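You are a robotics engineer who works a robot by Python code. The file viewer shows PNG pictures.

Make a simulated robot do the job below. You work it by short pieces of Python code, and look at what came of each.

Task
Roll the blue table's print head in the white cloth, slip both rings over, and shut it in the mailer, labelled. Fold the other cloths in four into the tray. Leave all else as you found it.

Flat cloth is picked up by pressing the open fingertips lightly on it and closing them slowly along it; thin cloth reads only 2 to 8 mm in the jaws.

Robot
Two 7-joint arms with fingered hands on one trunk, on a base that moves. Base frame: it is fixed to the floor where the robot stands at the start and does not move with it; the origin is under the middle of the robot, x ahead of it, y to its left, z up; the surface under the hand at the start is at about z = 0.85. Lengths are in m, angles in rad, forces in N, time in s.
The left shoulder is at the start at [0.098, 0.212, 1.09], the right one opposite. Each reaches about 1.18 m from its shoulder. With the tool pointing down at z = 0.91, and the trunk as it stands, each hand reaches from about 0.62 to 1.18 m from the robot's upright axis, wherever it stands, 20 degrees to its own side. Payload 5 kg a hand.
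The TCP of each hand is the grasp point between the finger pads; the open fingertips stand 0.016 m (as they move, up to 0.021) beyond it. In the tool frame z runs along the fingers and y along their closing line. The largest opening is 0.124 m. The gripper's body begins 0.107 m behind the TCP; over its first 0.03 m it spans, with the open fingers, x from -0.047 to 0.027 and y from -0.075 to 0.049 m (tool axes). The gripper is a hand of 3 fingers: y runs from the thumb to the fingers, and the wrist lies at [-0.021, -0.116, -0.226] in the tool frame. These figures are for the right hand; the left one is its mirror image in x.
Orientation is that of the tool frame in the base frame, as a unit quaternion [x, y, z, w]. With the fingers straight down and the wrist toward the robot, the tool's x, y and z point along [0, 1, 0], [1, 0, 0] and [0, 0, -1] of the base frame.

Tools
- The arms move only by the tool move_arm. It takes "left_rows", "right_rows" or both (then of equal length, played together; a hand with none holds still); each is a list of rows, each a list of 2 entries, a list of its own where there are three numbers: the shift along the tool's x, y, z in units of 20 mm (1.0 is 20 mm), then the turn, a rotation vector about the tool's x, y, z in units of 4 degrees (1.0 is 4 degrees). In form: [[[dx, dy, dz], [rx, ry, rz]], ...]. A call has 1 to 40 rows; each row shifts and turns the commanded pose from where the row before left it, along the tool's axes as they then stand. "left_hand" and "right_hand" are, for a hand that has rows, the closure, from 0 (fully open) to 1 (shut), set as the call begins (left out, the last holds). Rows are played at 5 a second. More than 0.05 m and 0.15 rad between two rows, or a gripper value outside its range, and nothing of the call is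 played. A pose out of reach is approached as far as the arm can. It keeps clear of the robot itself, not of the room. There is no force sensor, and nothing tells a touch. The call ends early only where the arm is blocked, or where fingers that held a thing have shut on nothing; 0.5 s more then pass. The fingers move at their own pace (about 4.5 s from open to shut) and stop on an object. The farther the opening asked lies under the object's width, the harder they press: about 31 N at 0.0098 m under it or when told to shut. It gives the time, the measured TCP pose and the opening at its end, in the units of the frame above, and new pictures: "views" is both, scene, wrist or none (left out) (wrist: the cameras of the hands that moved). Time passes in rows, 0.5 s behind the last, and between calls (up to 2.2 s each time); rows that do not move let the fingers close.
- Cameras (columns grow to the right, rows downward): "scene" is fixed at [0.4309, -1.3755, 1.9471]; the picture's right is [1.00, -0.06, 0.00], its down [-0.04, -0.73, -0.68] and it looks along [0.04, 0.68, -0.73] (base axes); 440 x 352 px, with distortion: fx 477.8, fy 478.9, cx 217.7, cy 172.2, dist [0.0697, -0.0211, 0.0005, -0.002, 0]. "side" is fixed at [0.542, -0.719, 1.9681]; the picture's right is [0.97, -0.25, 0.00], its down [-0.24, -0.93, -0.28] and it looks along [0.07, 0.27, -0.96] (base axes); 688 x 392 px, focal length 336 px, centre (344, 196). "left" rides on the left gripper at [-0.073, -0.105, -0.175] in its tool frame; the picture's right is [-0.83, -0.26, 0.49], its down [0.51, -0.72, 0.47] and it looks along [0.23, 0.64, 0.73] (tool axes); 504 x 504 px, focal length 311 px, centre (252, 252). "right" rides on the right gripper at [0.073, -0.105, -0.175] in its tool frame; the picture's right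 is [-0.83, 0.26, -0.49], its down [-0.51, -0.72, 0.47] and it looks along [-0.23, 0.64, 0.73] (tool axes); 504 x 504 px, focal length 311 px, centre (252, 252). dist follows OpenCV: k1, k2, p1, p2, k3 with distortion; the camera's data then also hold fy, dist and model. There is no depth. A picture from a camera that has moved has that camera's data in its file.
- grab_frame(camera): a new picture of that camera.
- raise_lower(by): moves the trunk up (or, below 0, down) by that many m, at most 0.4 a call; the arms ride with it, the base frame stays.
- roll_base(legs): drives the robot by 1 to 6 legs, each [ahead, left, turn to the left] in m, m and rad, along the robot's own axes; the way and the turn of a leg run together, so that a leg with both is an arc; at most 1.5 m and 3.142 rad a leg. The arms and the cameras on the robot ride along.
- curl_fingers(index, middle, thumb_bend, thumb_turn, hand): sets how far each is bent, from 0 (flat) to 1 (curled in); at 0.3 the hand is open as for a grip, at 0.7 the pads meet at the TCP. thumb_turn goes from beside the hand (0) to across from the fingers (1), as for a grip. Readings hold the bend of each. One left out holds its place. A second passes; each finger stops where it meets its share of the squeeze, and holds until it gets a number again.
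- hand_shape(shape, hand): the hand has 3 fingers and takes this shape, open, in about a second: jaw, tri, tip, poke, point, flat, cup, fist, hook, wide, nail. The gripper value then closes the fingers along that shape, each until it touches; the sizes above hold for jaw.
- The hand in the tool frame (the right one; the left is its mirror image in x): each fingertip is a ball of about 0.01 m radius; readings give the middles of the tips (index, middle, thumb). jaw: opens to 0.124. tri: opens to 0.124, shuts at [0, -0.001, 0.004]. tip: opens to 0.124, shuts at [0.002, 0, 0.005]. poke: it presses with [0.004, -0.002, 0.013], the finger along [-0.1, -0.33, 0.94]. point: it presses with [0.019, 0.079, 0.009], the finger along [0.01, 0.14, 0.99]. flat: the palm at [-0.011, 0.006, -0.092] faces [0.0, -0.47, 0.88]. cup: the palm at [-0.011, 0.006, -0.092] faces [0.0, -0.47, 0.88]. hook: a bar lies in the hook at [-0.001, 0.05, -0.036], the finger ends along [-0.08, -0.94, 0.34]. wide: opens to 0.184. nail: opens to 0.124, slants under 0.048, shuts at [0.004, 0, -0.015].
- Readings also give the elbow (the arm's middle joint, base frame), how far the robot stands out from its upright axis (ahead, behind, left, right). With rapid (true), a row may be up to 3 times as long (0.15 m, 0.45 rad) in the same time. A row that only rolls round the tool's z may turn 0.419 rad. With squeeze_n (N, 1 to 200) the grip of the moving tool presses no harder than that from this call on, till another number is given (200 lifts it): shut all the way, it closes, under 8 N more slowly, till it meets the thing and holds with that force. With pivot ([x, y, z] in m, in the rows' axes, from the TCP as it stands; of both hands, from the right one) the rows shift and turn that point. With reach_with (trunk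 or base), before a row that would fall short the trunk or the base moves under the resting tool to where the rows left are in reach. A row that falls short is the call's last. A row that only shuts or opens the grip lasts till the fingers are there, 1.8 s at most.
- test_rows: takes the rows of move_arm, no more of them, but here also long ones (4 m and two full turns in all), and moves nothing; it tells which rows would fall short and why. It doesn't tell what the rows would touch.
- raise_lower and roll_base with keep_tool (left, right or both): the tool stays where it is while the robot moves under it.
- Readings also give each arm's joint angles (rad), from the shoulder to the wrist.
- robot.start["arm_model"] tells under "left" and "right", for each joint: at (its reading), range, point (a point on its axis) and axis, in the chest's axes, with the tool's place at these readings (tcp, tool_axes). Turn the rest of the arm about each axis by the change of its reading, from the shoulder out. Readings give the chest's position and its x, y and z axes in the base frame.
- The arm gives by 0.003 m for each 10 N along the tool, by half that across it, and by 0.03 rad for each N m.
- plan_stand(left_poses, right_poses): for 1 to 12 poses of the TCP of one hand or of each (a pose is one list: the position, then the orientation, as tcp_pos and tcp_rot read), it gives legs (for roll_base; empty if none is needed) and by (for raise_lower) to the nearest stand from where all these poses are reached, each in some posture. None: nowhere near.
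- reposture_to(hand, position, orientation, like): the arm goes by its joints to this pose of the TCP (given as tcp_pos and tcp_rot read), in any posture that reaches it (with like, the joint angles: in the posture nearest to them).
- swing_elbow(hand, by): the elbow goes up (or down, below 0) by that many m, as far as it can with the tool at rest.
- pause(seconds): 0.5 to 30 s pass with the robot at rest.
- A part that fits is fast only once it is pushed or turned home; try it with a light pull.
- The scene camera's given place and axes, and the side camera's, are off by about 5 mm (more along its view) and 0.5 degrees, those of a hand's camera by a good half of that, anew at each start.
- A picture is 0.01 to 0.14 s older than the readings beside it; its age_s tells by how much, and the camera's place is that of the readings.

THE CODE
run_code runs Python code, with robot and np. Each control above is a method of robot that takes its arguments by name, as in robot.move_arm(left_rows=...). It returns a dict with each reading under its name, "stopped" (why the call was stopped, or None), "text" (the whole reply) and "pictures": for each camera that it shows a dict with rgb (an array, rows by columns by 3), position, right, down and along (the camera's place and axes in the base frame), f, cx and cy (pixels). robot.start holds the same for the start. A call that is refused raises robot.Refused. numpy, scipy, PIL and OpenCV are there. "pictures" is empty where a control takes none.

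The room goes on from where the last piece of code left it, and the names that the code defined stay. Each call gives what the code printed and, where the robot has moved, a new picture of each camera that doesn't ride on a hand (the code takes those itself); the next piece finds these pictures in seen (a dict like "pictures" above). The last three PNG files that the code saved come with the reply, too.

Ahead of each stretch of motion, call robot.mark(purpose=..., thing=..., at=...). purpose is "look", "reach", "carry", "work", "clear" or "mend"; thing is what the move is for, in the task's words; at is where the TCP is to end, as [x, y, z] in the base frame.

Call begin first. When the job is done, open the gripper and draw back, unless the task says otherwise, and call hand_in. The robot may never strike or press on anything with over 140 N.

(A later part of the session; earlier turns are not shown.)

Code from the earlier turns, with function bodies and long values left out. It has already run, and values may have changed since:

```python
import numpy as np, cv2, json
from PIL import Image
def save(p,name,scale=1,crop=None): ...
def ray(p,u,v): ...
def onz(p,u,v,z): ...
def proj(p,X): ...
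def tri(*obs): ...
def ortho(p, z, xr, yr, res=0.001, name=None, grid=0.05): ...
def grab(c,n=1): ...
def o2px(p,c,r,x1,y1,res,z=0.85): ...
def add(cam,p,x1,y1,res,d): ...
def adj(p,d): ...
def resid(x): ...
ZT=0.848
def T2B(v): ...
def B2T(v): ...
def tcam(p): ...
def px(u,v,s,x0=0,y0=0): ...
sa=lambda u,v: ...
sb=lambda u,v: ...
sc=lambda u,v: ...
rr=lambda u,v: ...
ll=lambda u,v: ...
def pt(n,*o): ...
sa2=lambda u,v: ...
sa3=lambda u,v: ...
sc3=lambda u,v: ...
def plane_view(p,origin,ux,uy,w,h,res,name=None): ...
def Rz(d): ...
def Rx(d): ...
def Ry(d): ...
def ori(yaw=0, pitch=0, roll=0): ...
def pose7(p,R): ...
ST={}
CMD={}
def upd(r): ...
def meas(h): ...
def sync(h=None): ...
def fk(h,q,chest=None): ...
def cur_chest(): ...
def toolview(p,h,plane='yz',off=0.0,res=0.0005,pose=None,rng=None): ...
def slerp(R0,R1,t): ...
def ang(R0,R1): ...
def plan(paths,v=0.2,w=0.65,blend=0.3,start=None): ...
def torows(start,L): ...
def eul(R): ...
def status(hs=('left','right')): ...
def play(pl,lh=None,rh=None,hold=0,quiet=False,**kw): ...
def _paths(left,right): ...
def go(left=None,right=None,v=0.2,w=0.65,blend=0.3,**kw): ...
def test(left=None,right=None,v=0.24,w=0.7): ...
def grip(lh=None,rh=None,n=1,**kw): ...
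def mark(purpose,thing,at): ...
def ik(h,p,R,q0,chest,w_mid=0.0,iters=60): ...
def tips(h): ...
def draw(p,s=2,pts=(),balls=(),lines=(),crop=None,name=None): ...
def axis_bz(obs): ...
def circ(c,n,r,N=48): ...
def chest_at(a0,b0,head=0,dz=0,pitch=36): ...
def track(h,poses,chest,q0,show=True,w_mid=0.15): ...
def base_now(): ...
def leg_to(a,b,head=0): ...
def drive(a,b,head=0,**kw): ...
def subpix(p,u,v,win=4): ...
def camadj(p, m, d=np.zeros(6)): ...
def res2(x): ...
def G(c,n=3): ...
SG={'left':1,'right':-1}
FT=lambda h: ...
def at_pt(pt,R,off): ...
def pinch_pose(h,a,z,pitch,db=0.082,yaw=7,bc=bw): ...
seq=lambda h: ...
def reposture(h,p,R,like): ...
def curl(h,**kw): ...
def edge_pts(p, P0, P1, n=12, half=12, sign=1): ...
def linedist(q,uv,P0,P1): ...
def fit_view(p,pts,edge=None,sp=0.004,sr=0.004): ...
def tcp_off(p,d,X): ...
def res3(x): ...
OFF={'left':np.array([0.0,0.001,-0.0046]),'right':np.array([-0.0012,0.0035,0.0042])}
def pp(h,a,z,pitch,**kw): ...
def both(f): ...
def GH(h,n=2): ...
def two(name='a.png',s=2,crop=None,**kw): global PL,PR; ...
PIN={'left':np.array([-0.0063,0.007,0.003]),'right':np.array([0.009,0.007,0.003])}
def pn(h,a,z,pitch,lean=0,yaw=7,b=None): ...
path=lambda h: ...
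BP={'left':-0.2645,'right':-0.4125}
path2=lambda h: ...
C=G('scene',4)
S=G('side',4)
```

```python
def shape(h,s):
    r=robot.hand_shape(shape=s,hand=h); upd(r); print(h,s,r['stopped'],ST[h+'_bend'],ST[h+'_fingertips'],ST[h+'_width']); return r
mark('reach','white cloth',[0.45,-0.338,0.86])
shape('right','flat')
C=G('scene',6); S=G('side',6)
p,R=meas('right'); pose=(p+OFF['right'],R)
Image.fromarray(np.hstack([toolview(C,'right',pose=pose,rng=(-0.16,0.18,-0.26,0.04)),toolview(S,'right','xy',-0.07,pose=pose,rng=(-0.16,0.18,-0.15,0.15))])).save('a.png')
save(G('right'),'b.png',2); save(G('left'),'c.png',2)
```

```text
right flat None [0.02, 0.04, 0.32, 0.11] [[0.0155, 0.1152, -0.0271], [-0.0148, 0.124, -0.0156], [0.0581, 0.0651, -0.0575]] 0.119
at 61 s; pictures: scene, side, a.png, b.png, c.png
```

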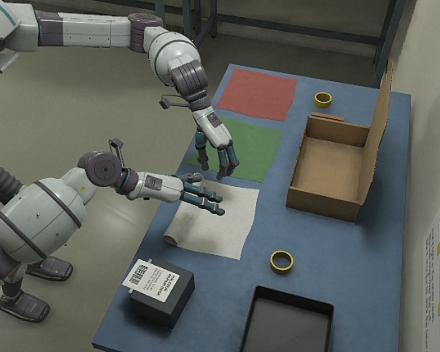

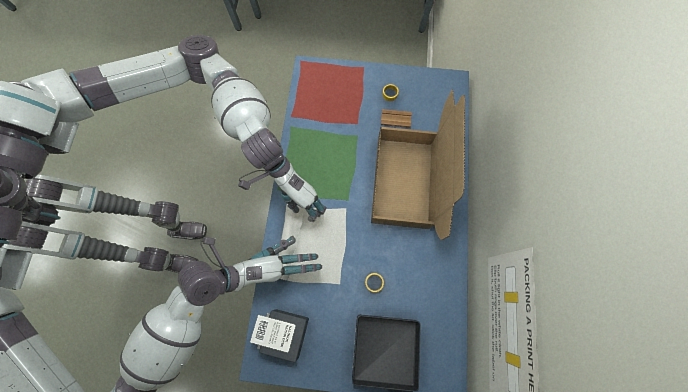

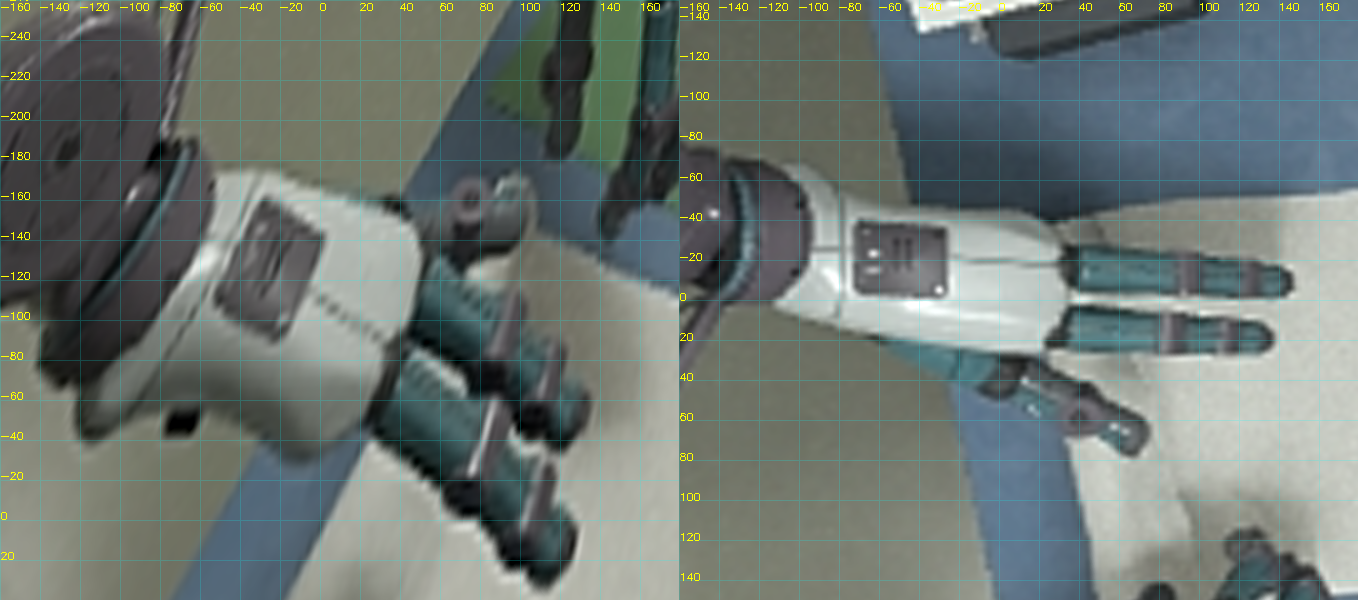

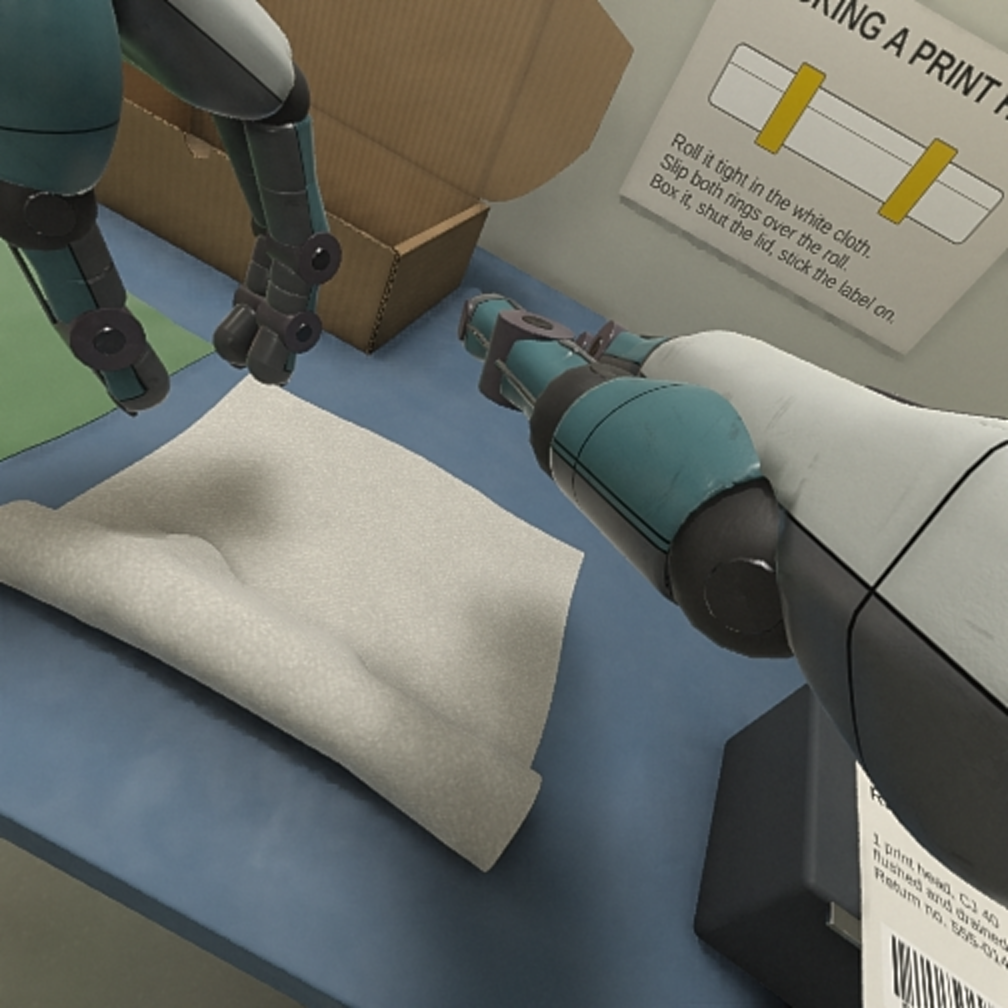

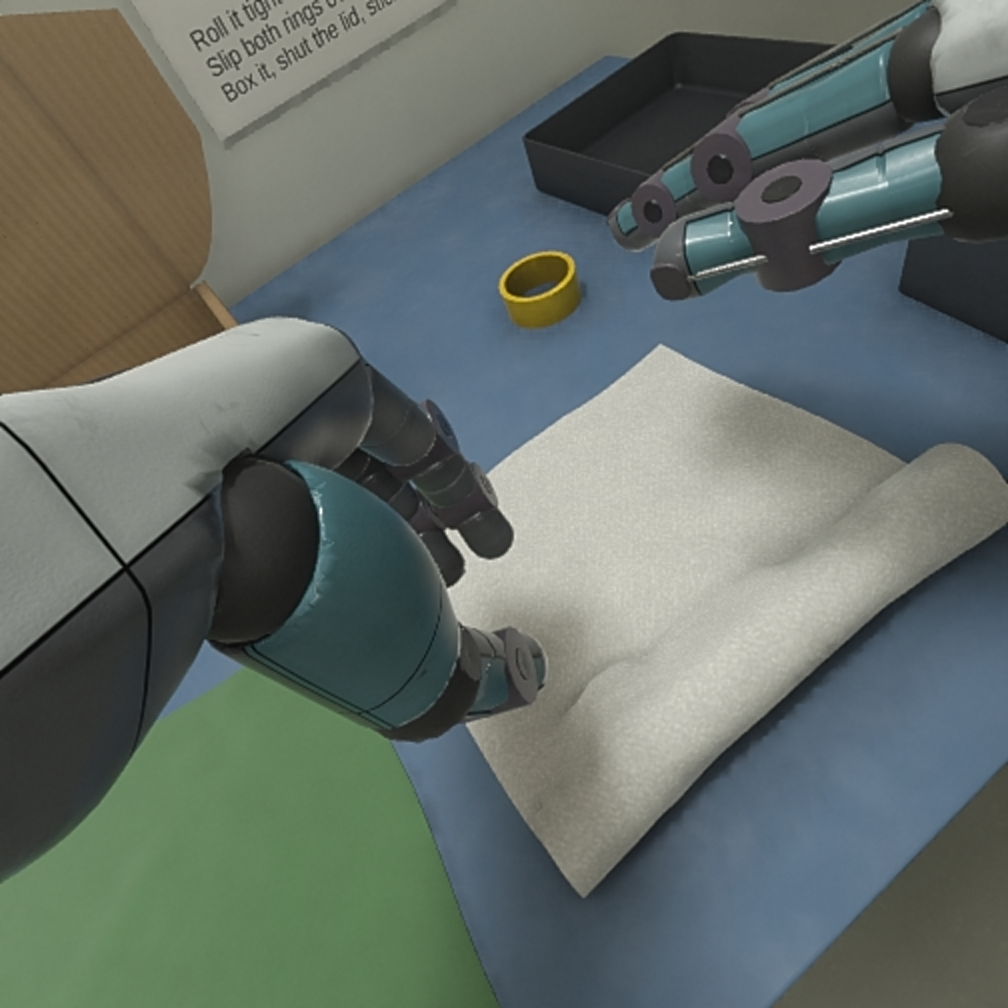

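```python
PL=GH('left'); P0,R=pose
def tv2px(cam,c,r,y0=-0.16,x0=-0.15,off=-0.07,res=0.0005): return proj(cam,P0+R@np.array([x0+r*res,y0+c*res,off]))
for n,(c,r),uv in(('PIP',(1176-680,352),(720,166)),('DIP',(1228-680,352),(653,208))):
    X,e=tri((S,*tv2px(S,c,r)),(PL,*px(*uv,2))); print(n,np.round(R.T@(X-P0),4),e)
# index tip, for a check
print(ST['right_fingertips'])
def fu(y,z,p=37): p=np.radians(p); return round(y*np.cos(p)+z*np.sin(p),4),round(-y*np.sin(p)+z*np.cos(p),4)
for t in ST['right_fingertips']: print(fu(t[1],t[2]))
tl=[(P0+R@np.array(t),0.009) for t in ST['right_fingertips']]
draw(PL,4,balls=tl,crop=(270,0,504,200),name='a.png')
draw(S,10,balls=tl,crop=(230,225,335,290),name='b.png')
```

```text
PIP [ 0.0246  0.0829 -0.0564] [0.001, 0.001]
DIP [ 0.0242  0.1045 -0.0356] [0.0003, 0.0003]
[[0.0155, 0.1152, -0.0271], [-0.0148, 0.124, -0.0156], [0.0581, 0.0651, -0.0575]]
(np.float64(0.0757), np.float64(-0.091))
(np.float64(0.0896), np.float64(-0.0871))
(np.float64(0.0174), np.float64(-0.0851))
at 61 s; pictures: a.png, b.png
```

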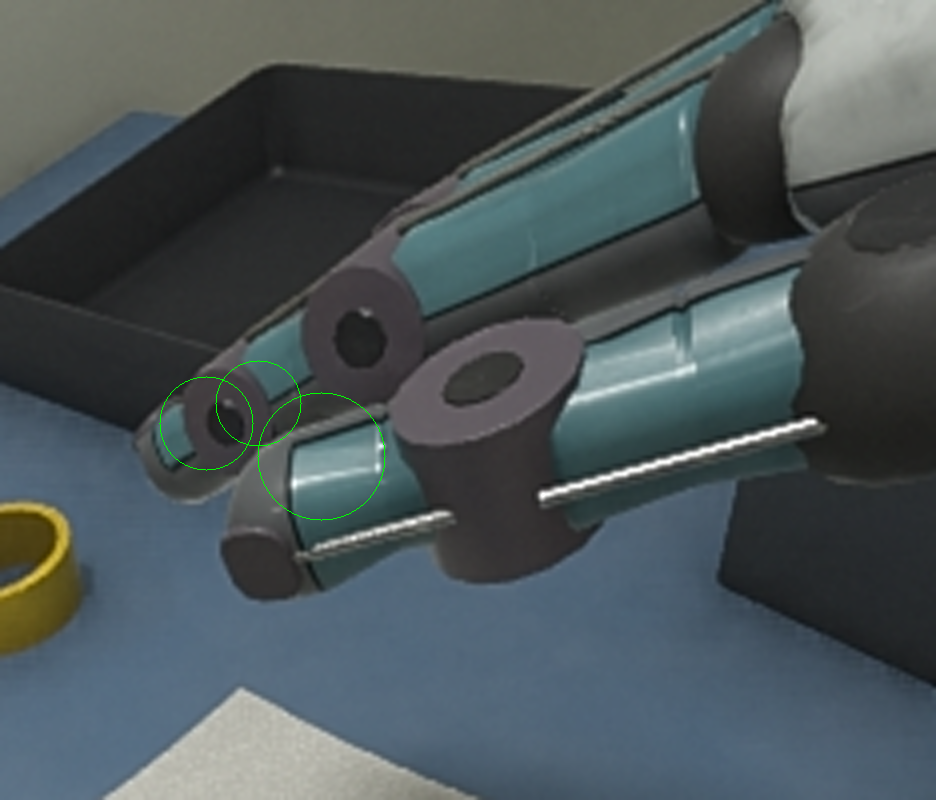

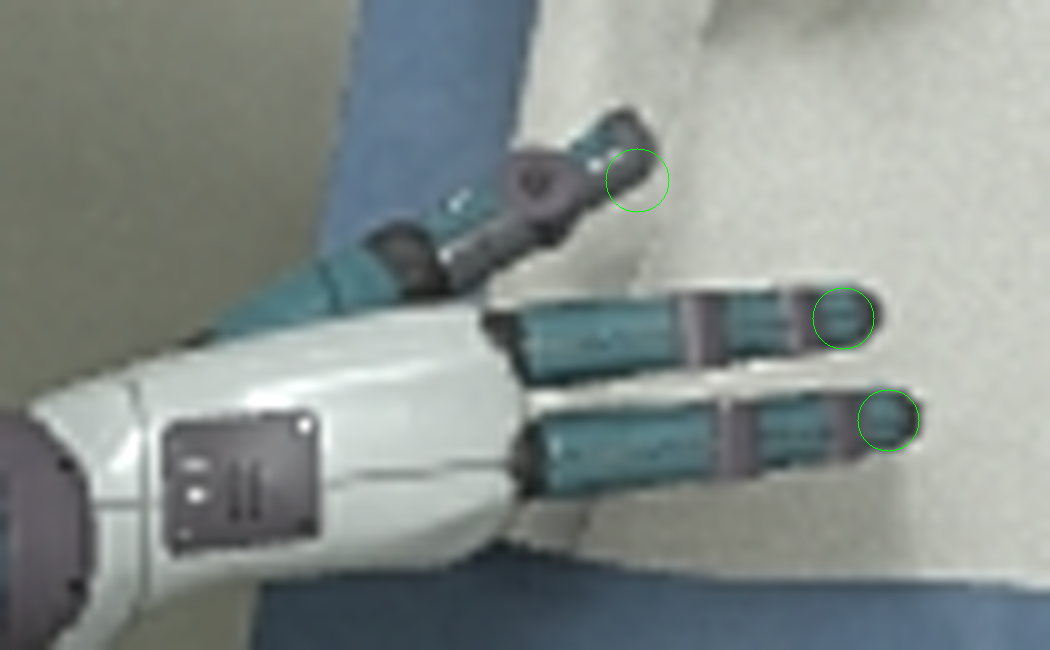

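```python
curl('right',index=0.0,middle=0.0,thumb_bend=0.0,thumb_turn=0.0)
FLAT=np.array([0.0,0.119,-0.031])     # index-tip height, midway between the two fingers
def fl(a,z,pitch=33,b=-0.345,yaw=0,lean=0):
    p,R=at_pt([a,b,z],ori(yaw,pitch,lean),FLAT); return p-OFF['right'],R
def fence(a,z,b=-0.338):
    p,R=at_pt([a,b,z],ori(-86),np.array([-0.0045,0,0.004])); return p-OFF['left'],R
pl=[(np.array([0.62,-0.27,0.95]),ori(-55,0,-4)),fence(0.62,0.93,-0.32),fence(0.618,0.885)]
prr=[fl(0.60,0.97,25,-0.41),fl(0.55,0.93,33,-0.36),fl(0.555,0.912,33)]
test(left=pl,right=prr)
```

```text
right curl None [0.01, 0.0, 0.33, 0.05] [[0.0162, 0.1175, -0.0304], [-0.0149, 0.1322, -0.0243], [0.133, -0.0232, -0.0947]] 0.1788
test(10 rows, step 1): every row is in reach
left fingertips at the last pose, as now bent (base frame): [[0.447, -0.572, 0.889], [0.469, -0.578, 0.889], [0.467, -0.522, 0.89]]
right fingertips at the last pose, as now bent (base frame): [[0.405, -0.505, 0.907], [0.408, -0.539, 0.91], [0.302, -0.342, 0.884]]
at 62 s; pictures: scene, side
```

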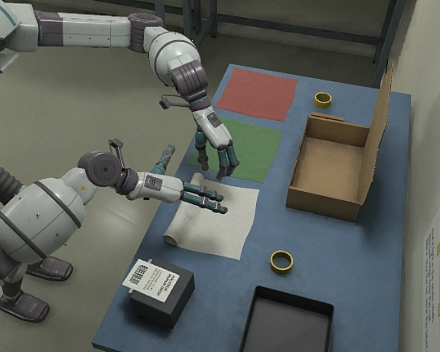

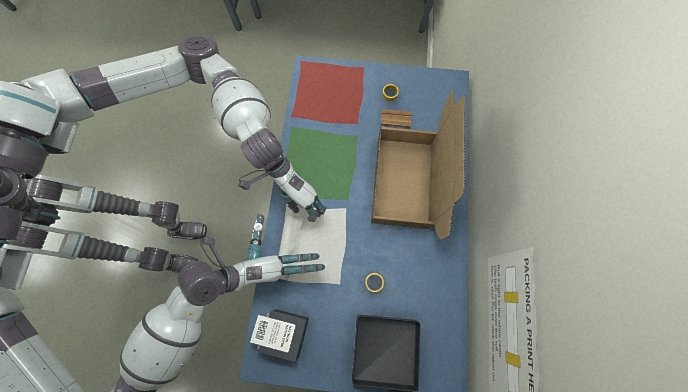

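```python
go(left=pl,right=prr,v=0.15,lh=0.15)
for h in('left','right'): print(h,ST[h+'_bend'],ST[h+'_fingertips']); print(np.round(tips(h)+OFF[h],4))
PL=GH('left'); PR=GH('right')
bl=[(X,0.009) for h in('left','right') for X in tips(h)+OFF[h]]
draw(PL,2,balls=bl,name='a.png'); draw(PR,2,balls=bl,name='b.png')
C=G('scene',4); draw(C,8,balls=bl,crop=(100,150,270,270),name='c.png')
```

```text
rows 13 t 65.6
left tcp [ 0.6232 -0.3391  0.8946] z=[ 0.   -0.01 -1.  ] y=[ 0.07 -1.    0.01] err mm [ 0.7 -0.5  1. ] deg 0.5 w 0.109 q [1.765, 0.436, -1.121, 1.304, 1.625, -1.278, -0.768] elb [0.3  0.05 1.05]
right tcp [ 0.4722 -0.3482  0.8173] z=[ 0.54 -0.   -0.84] y=[ 0.84 -0.    0.54] err mm [-1.1  0.3  0.3] deg 0.4 w 0.2108 q [1.452, 0.66, -1.466, 2.196, -0.239, -1.52, 1.501] elb [ 0.19 -0.81  0.94]
left [0.36, 0.36, 0.34, 0.98] [[-0.0074, 0.0636, 0.0055], [0.0162, 0.0627, 0.006], [0.0002, -0.0642, 0.0043]]
[[ 0.6202 -0.4021  0.885 ]
 [ 0.6437 -0.3996  0.8845]
 [ 0.619  -0.2741  0.8852]]
right [0.0, 0.0, 0.0, 0.01] [[0.0162, 0.1175, -0.0304], [-0.0154, 0.1314, -0.024], [0.1325, -0.0574, -0.111]]
[[ 0.5534 -0.3287  0.9106]
 [ 0.5685 -0.3604  0.9128]
 [ 0.3632 -0.2116  0.8837]]
at 66 s; pictures: scene, side, a.png, b.png, c.png
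```

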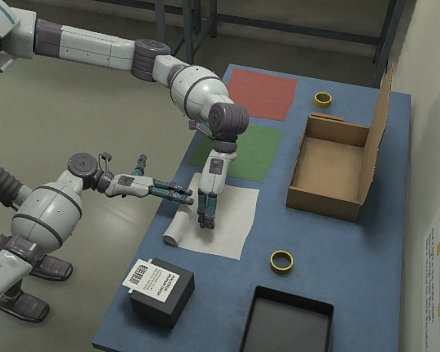

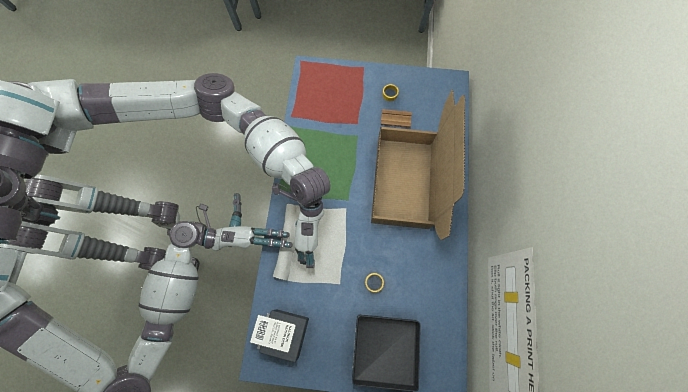

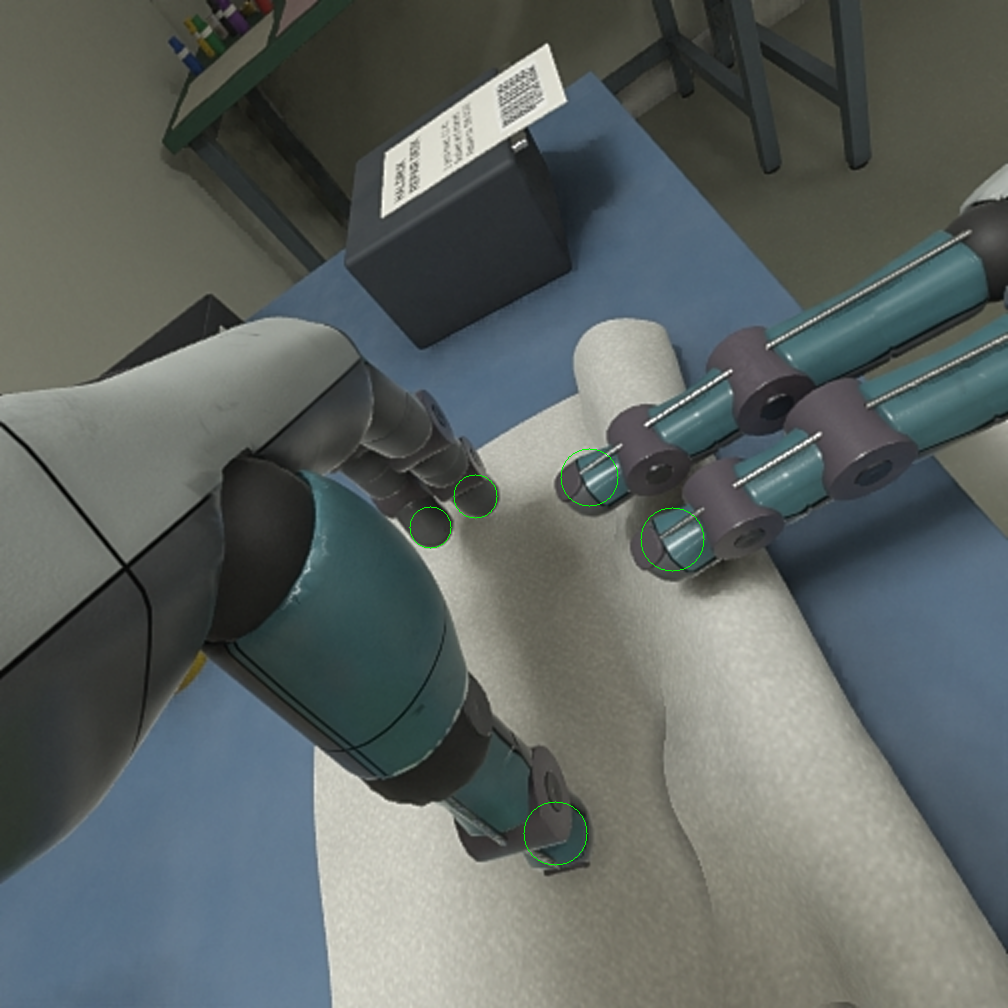

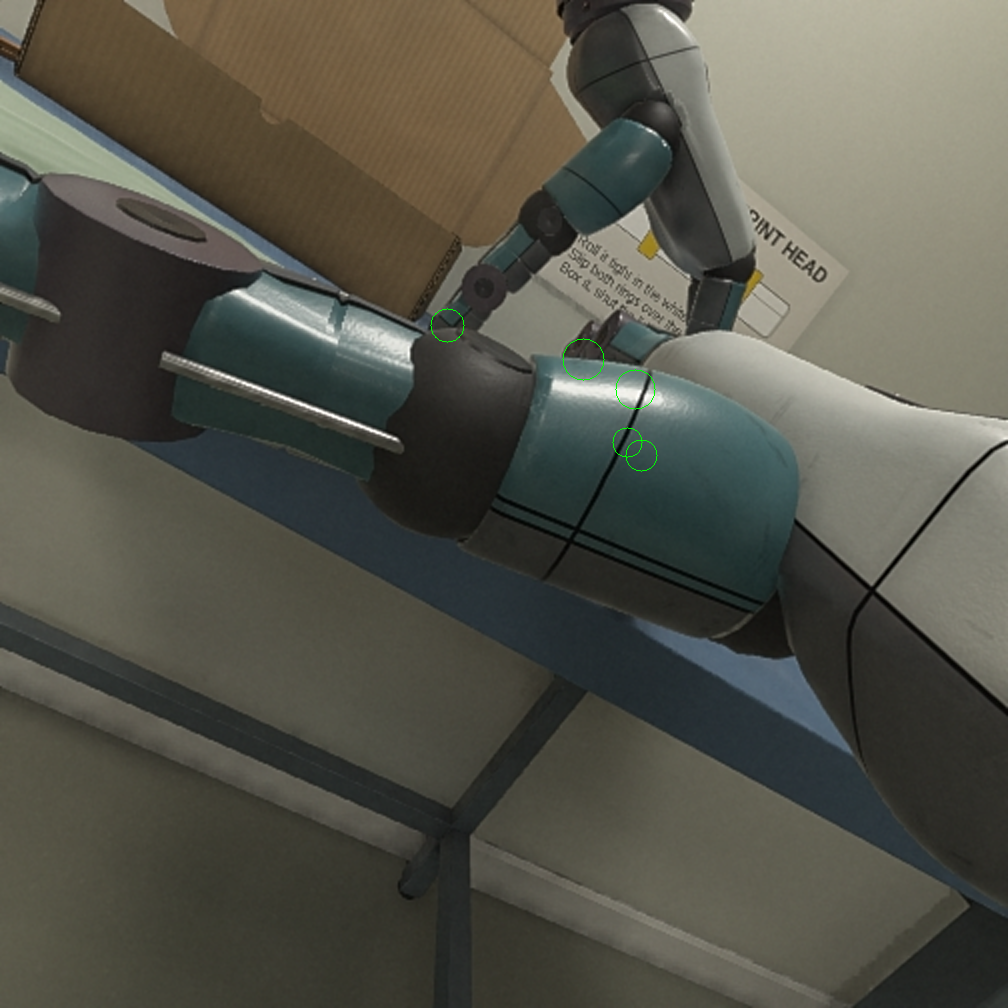

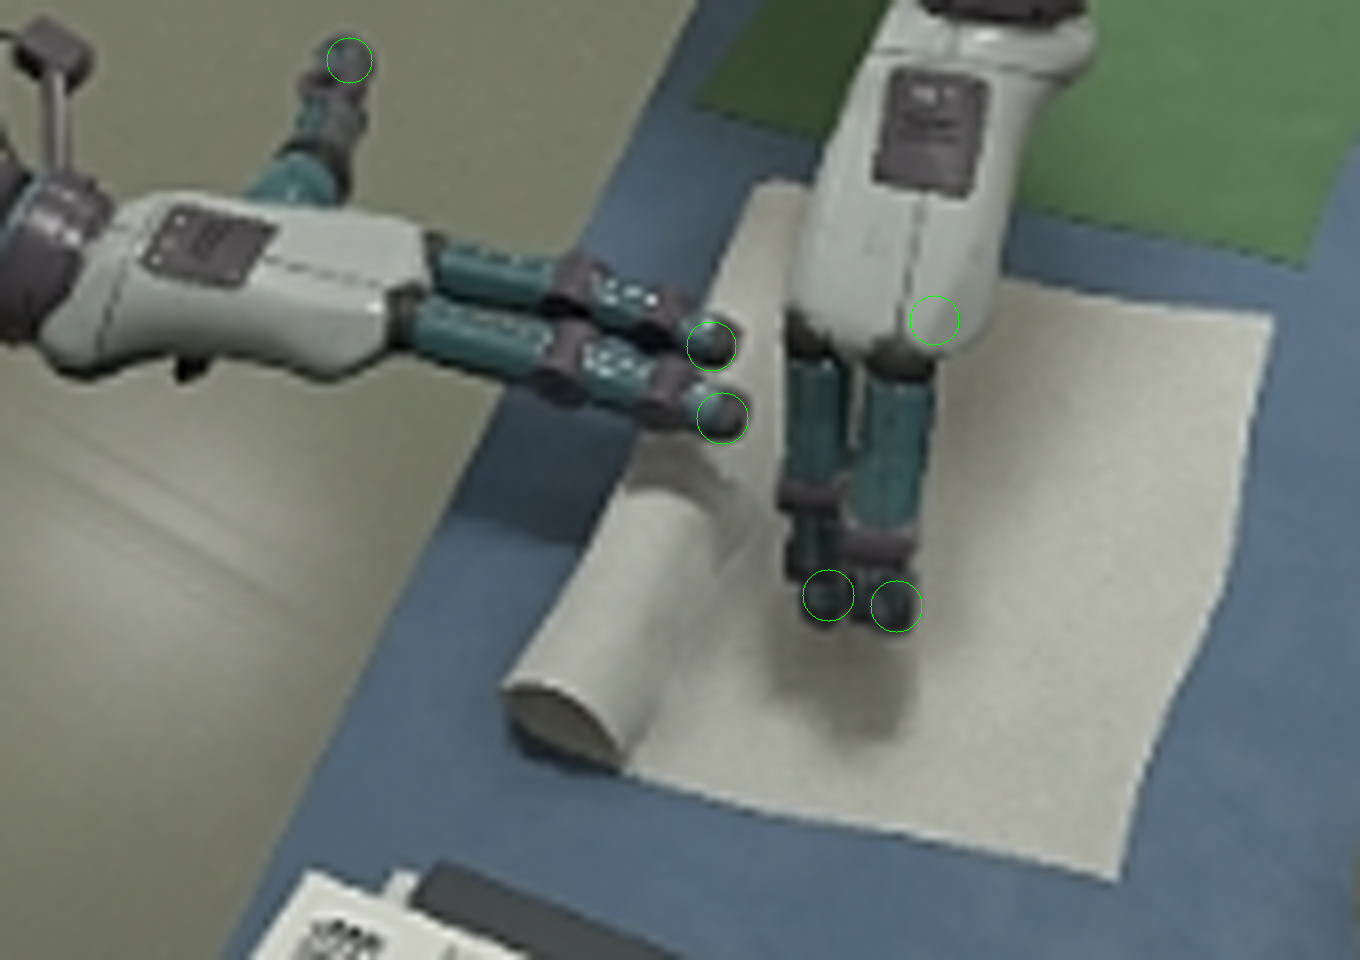

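```python
def onb(p,u,v,b):
    o,d=ray(p,u,v); return o+d*(b-o[1])/d[1]
for n,uv,b in(('iDIP',(755,538),-0.3195),('iPIP',(873,472),-0.3185),('itip',(668,544),-0.3287),('mDIP',(660,473),-0.351),('mPIP',(775,404),-0.350),('mtip',(586,483),-0.3604),('mMCP',(985,240),-0.358)):
    print(n,np.round(onb(PL,*px(*uv,2),b),4))
ortho(PL,0.8675,(0.50,0.66),(-0.49,-0.22),0.00025,'a.png',grid=0.01)
print(PL['position'])
print(np.round(onb(PL,*px(422,348,2),-0.565),4),np.round(onz(PL,*px(422,348,2),ZT),4),np.round(onz(PL,*px(570,268,2),ZT),4),np.round(onz(PL,*px(590,72,2),ZT),4),np.round(onz(PL,*px(800,307,2),ZT),4))
```

```text
iDIP [ 0.5341 -0.3195  0.9084]
iPIP [ 0.5036 -0.3185  0.9158]
itip [ 0.5551 -0.3287  0.909 ]
mDIP [ 0.5484 -0.351   0.9104]
mPIP [ 0.5125 -0.35    0.9161]
mtip [ 0.5703 -0.3604  0.9108]
mMCP [ 0.4536 -0.358   0.9258]
[ 0.54094606 -0.23681158  1.06412418]
[ 0.6477 -0.565   0.8521] [ 0.6498 -0.5714  0.848 ] [ 0.546  -0.5583  0.848 ] [ 0.4686 -0.7586  0.848 ] [ 0.4687 -0.4424  0.848 ]
at 66 s; pictures: a.png
```

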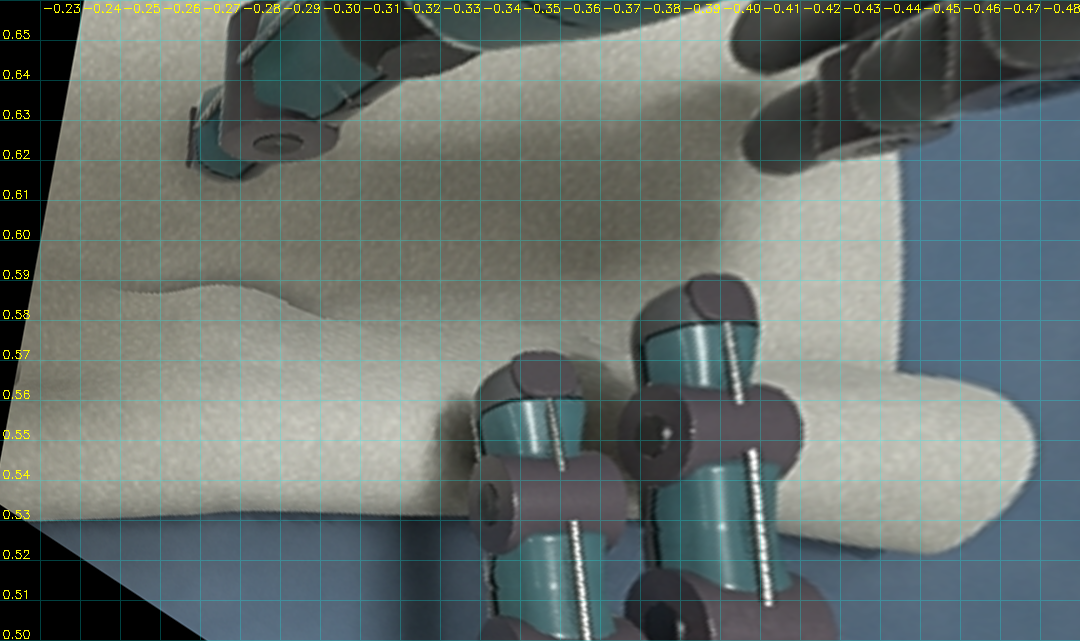

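```python
def fl(a,z,pitch=33,b=-0.345,yaw=0,lean=4):
    p,R=at_pt([a,b,z],Rz(yaw)@Rx(lean)@ori(0,pitch),FLAT); return p-OFF['right'],R
def fence(a,z,b=-0.338,yaw=-88):
    p,R=at_pt([a,b,z],ori(yaw),np.array([-0.0036,0,0.005])); return p-OFF['left'],R
def rep():
    for h in('left','right'): print(h,ST[h+'_bend']); print(np.round(tips(h)+OFF[h],4))
mark('work','white cloth',fence(0.579,0.861)[0])
go(left=[fence(0.612,0.868),fence(0.604,0.8615)],right=[fl(0.553,0.90),fl(0.553,0.893)],v=0.04)
rep()
PL=GH('left'); draw(PL,2,name='a.png')
```

```text
rows 5 t 67.2
left tcp [ 0.6081 -0.339   0.8718] z=[ 0.   -0.01 -1.  ] y=[ 0.04 -1.    0.01] err mm [ 0.5 -0.1  0.7] deg 0.5 w 0.109 q [1.728, 0.45, -1.122, 1.34, 1.618, -1.267, -0.789] elb [0.29 0.06 1.03]
right tcp [ 0.4708 -0.3419  0.7985] z=[ 0.54  0.06 -0.84] y=[ 0.84 -0.04  0.54] err mm [-0.5  0.2  0.3] deg 0.3 w 0.2108 q [1.405, 0.665, -1.457, 2.175, -0.283, -1.459, 1.569] elb [ 0.18 -0.81  0.93]
left [0.36, 0.36, 0.34, 0.98]
[[ 0.6032 -0.4019  0.8622]
 [ 0.6267 -0.4001  0.8617]
 [ 0.6058 -0.2739  0.8624]]
right [0.0, 0.0, 0.0, 0.01]
[[ 0.5532 -0.3287  0.8937]
 [ 0.5671 -0.36    0.8927]
 [ 0.3609 -0.211   0.8741]]
at 67 s; pictures: scene, side, a.png
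```

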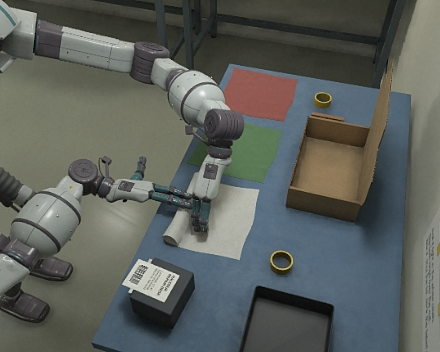

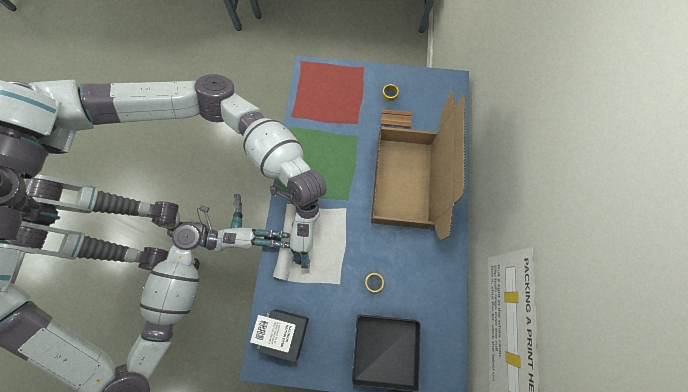

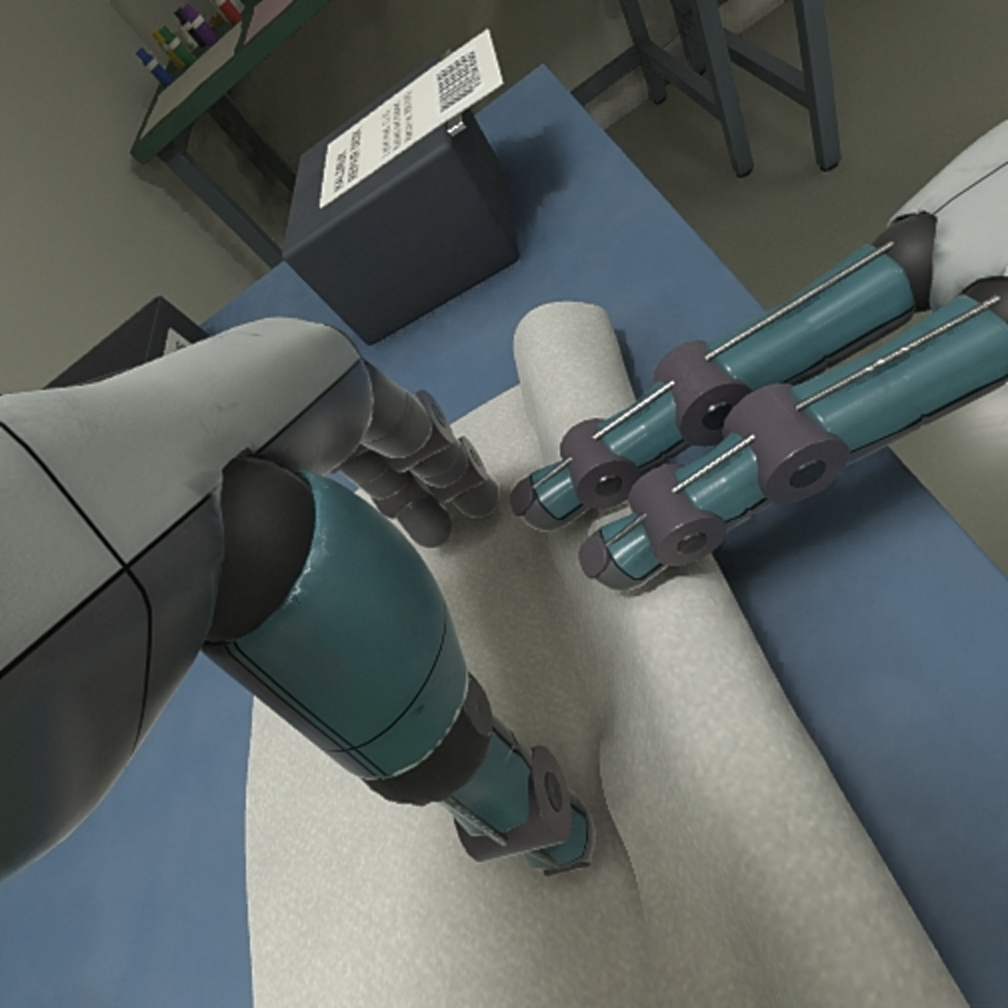

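```python
go(left=[fence(0.598,0.861),fence(0.5785,0.861)],right=[fl(0.553,0.8895),fl(0.553,0.8895)],v=0.03,blend=0.2)
rep()
PL=GH('left'); draw(PL,2,name='a.png')
C=G('scene',4); draw(C,10,crop=(140,160,250,265),name='c.png')
```

```text
rows 6 t 68.8
left tcp [ 0.5827 -0.3398  0.8718] z=[ 0.   -0.01 -1.  ] y=[ 0.04 -1.    0.01] err mm [ 0.6 -0.9  1.2] deg 0.4 w 0.1064 q [1.707, 0.487, -1.121, 1.435, 1.6, -1.258, -0.735] elb [0.28 0.08 1.03]
right tcp [ 0.4706 -0.3413  0.7961] z=[ 0.55  0.06 -0.84] y=[ 0.84 -0.04  0.54] err mm [-0.7  0.9  1.4] deg 0.2 w 0.2112 q [1.4, 0.663, -1.459, 2.171, -0.295, -1.459, 1.573] elb [ 0.18 -0.81  0.93]
left [0.39, 0.38, 0.35, 0.98]
[[ 0.5768 -0.3961  0.8614]
 [ 0.6006 -0.3974  0.8626]
 [ 0.5803 -0.2837  0.8605]]
right [0.0, 0.0, 0.0, 0.01]
[[ 0.5524 -0.3282  0.8938]
 [ 0.5663 -0.3591  0.8914]
 [ 0.3604 -0.2102  0.8713]]
at 69 s; pictures: scene, side, a.png, c.png
```

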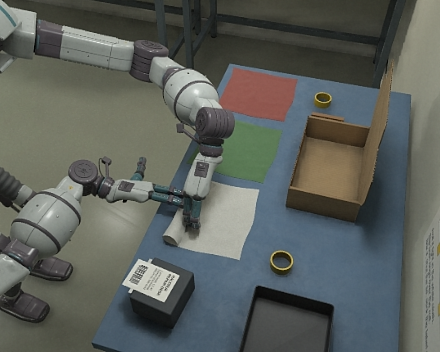

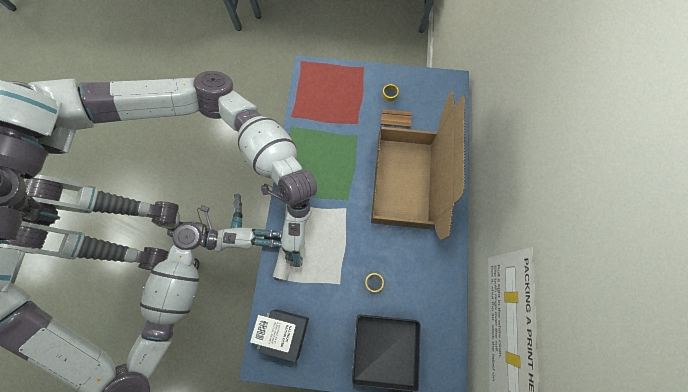

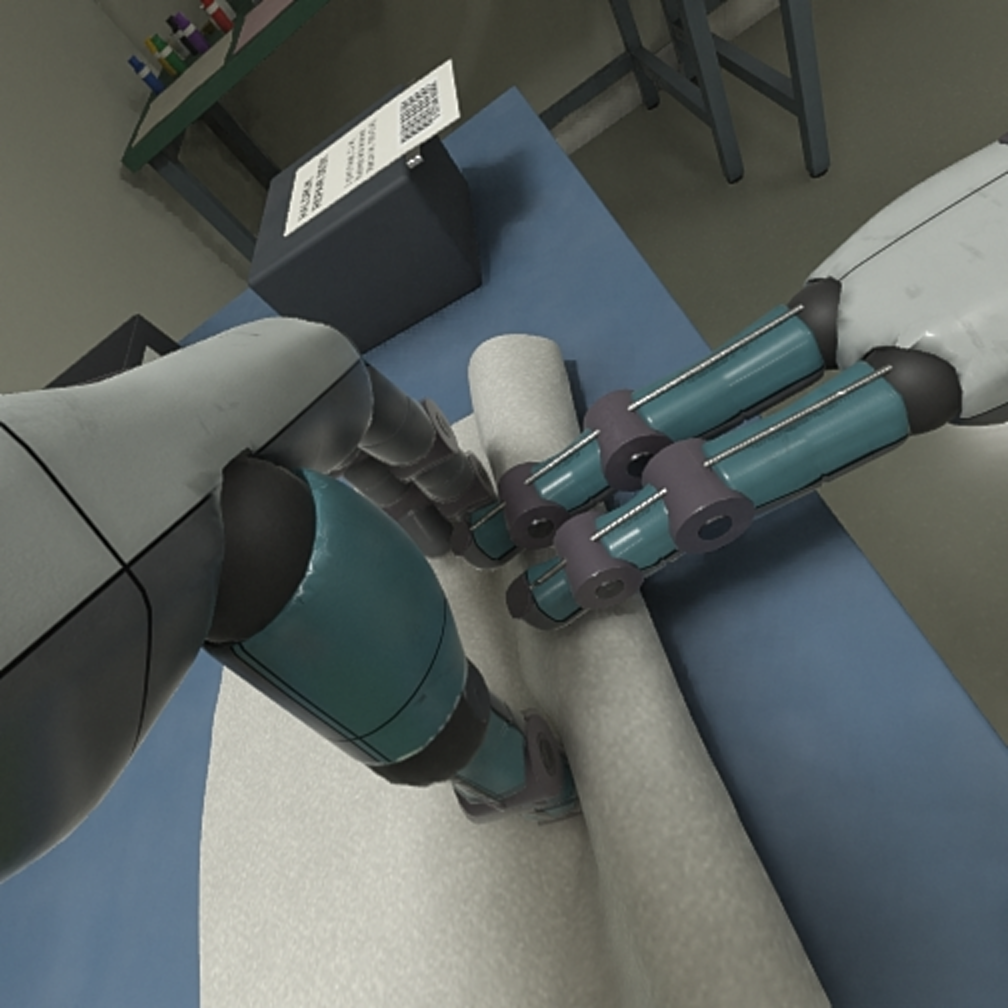

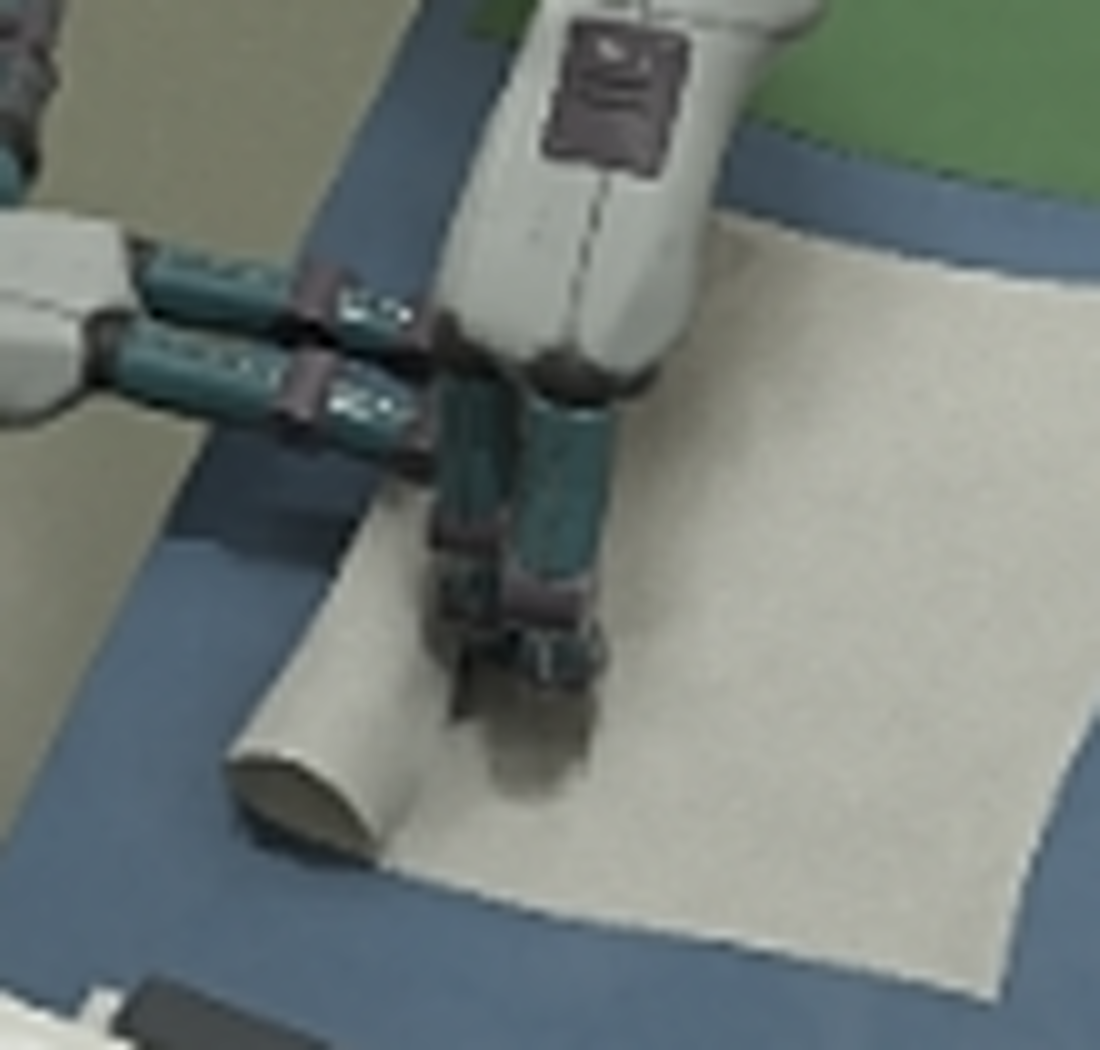

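```python
go(left=[fence(0.5810,0.863),fence(0.5995,0.863)],right=[fl(0.556,0.8893),fl(0.594,0.8885)],v=0.03,blend=0.3)
rep()
PL=GH('left'); draw(PL,2,name='a.png')
ortho(PL,0.8675,(0.52,0.66),(-0.49,-0.22),0.00025,'b.png',grid=0.01)
C=G('scene',4); draw(C,10,crop=(140,160,250,265),name='c.png')
```

```text
rows 9 t 71.5
left tcp [ 0.6035 -0.3388  0.8735] z=[ 0.   -0.01 -1.  ] y=[ 0.04 -1.    0.01] err mm [0.4 0.1 0.9] deg 0.5 w 0.1062 q [1.733, 0.461, -1.127, 1.358, 1.623, -1.264, -0.778] elb [0.29 0.07 1.04]
right tcp [ 0.5115 -0.3411  0.7944] z=[ 0.54  0.06 -0.84] y=[ 0.84 -0.04  0.54] err mm [-0.8  1.1  0.7] deg 0.0 w 0.2108 q [1.431, 0.646, -1.438, 2.086, -0.251, -1.391, 1.567] elb [ 0.19 -0.8   0.94]
left [0.36, 0.36, 0.36, 0.98]
[[ 0.5974 -0.4003  0.8644]
 [ 0.6216 -0.3988  0.8642]
 [ 0.601  -0.2745  0.8651]]
right [0.0, 0.0, 0.0, 0.01]
[[ 0.5938 -0.3282  0.8898]
 [ 0.6071 -0.3587  0.8884]
 [ 0.4016 -0.2098  0.8696]]
at 71 s; pictures: scene, side, a.png, b.png, c.png
```

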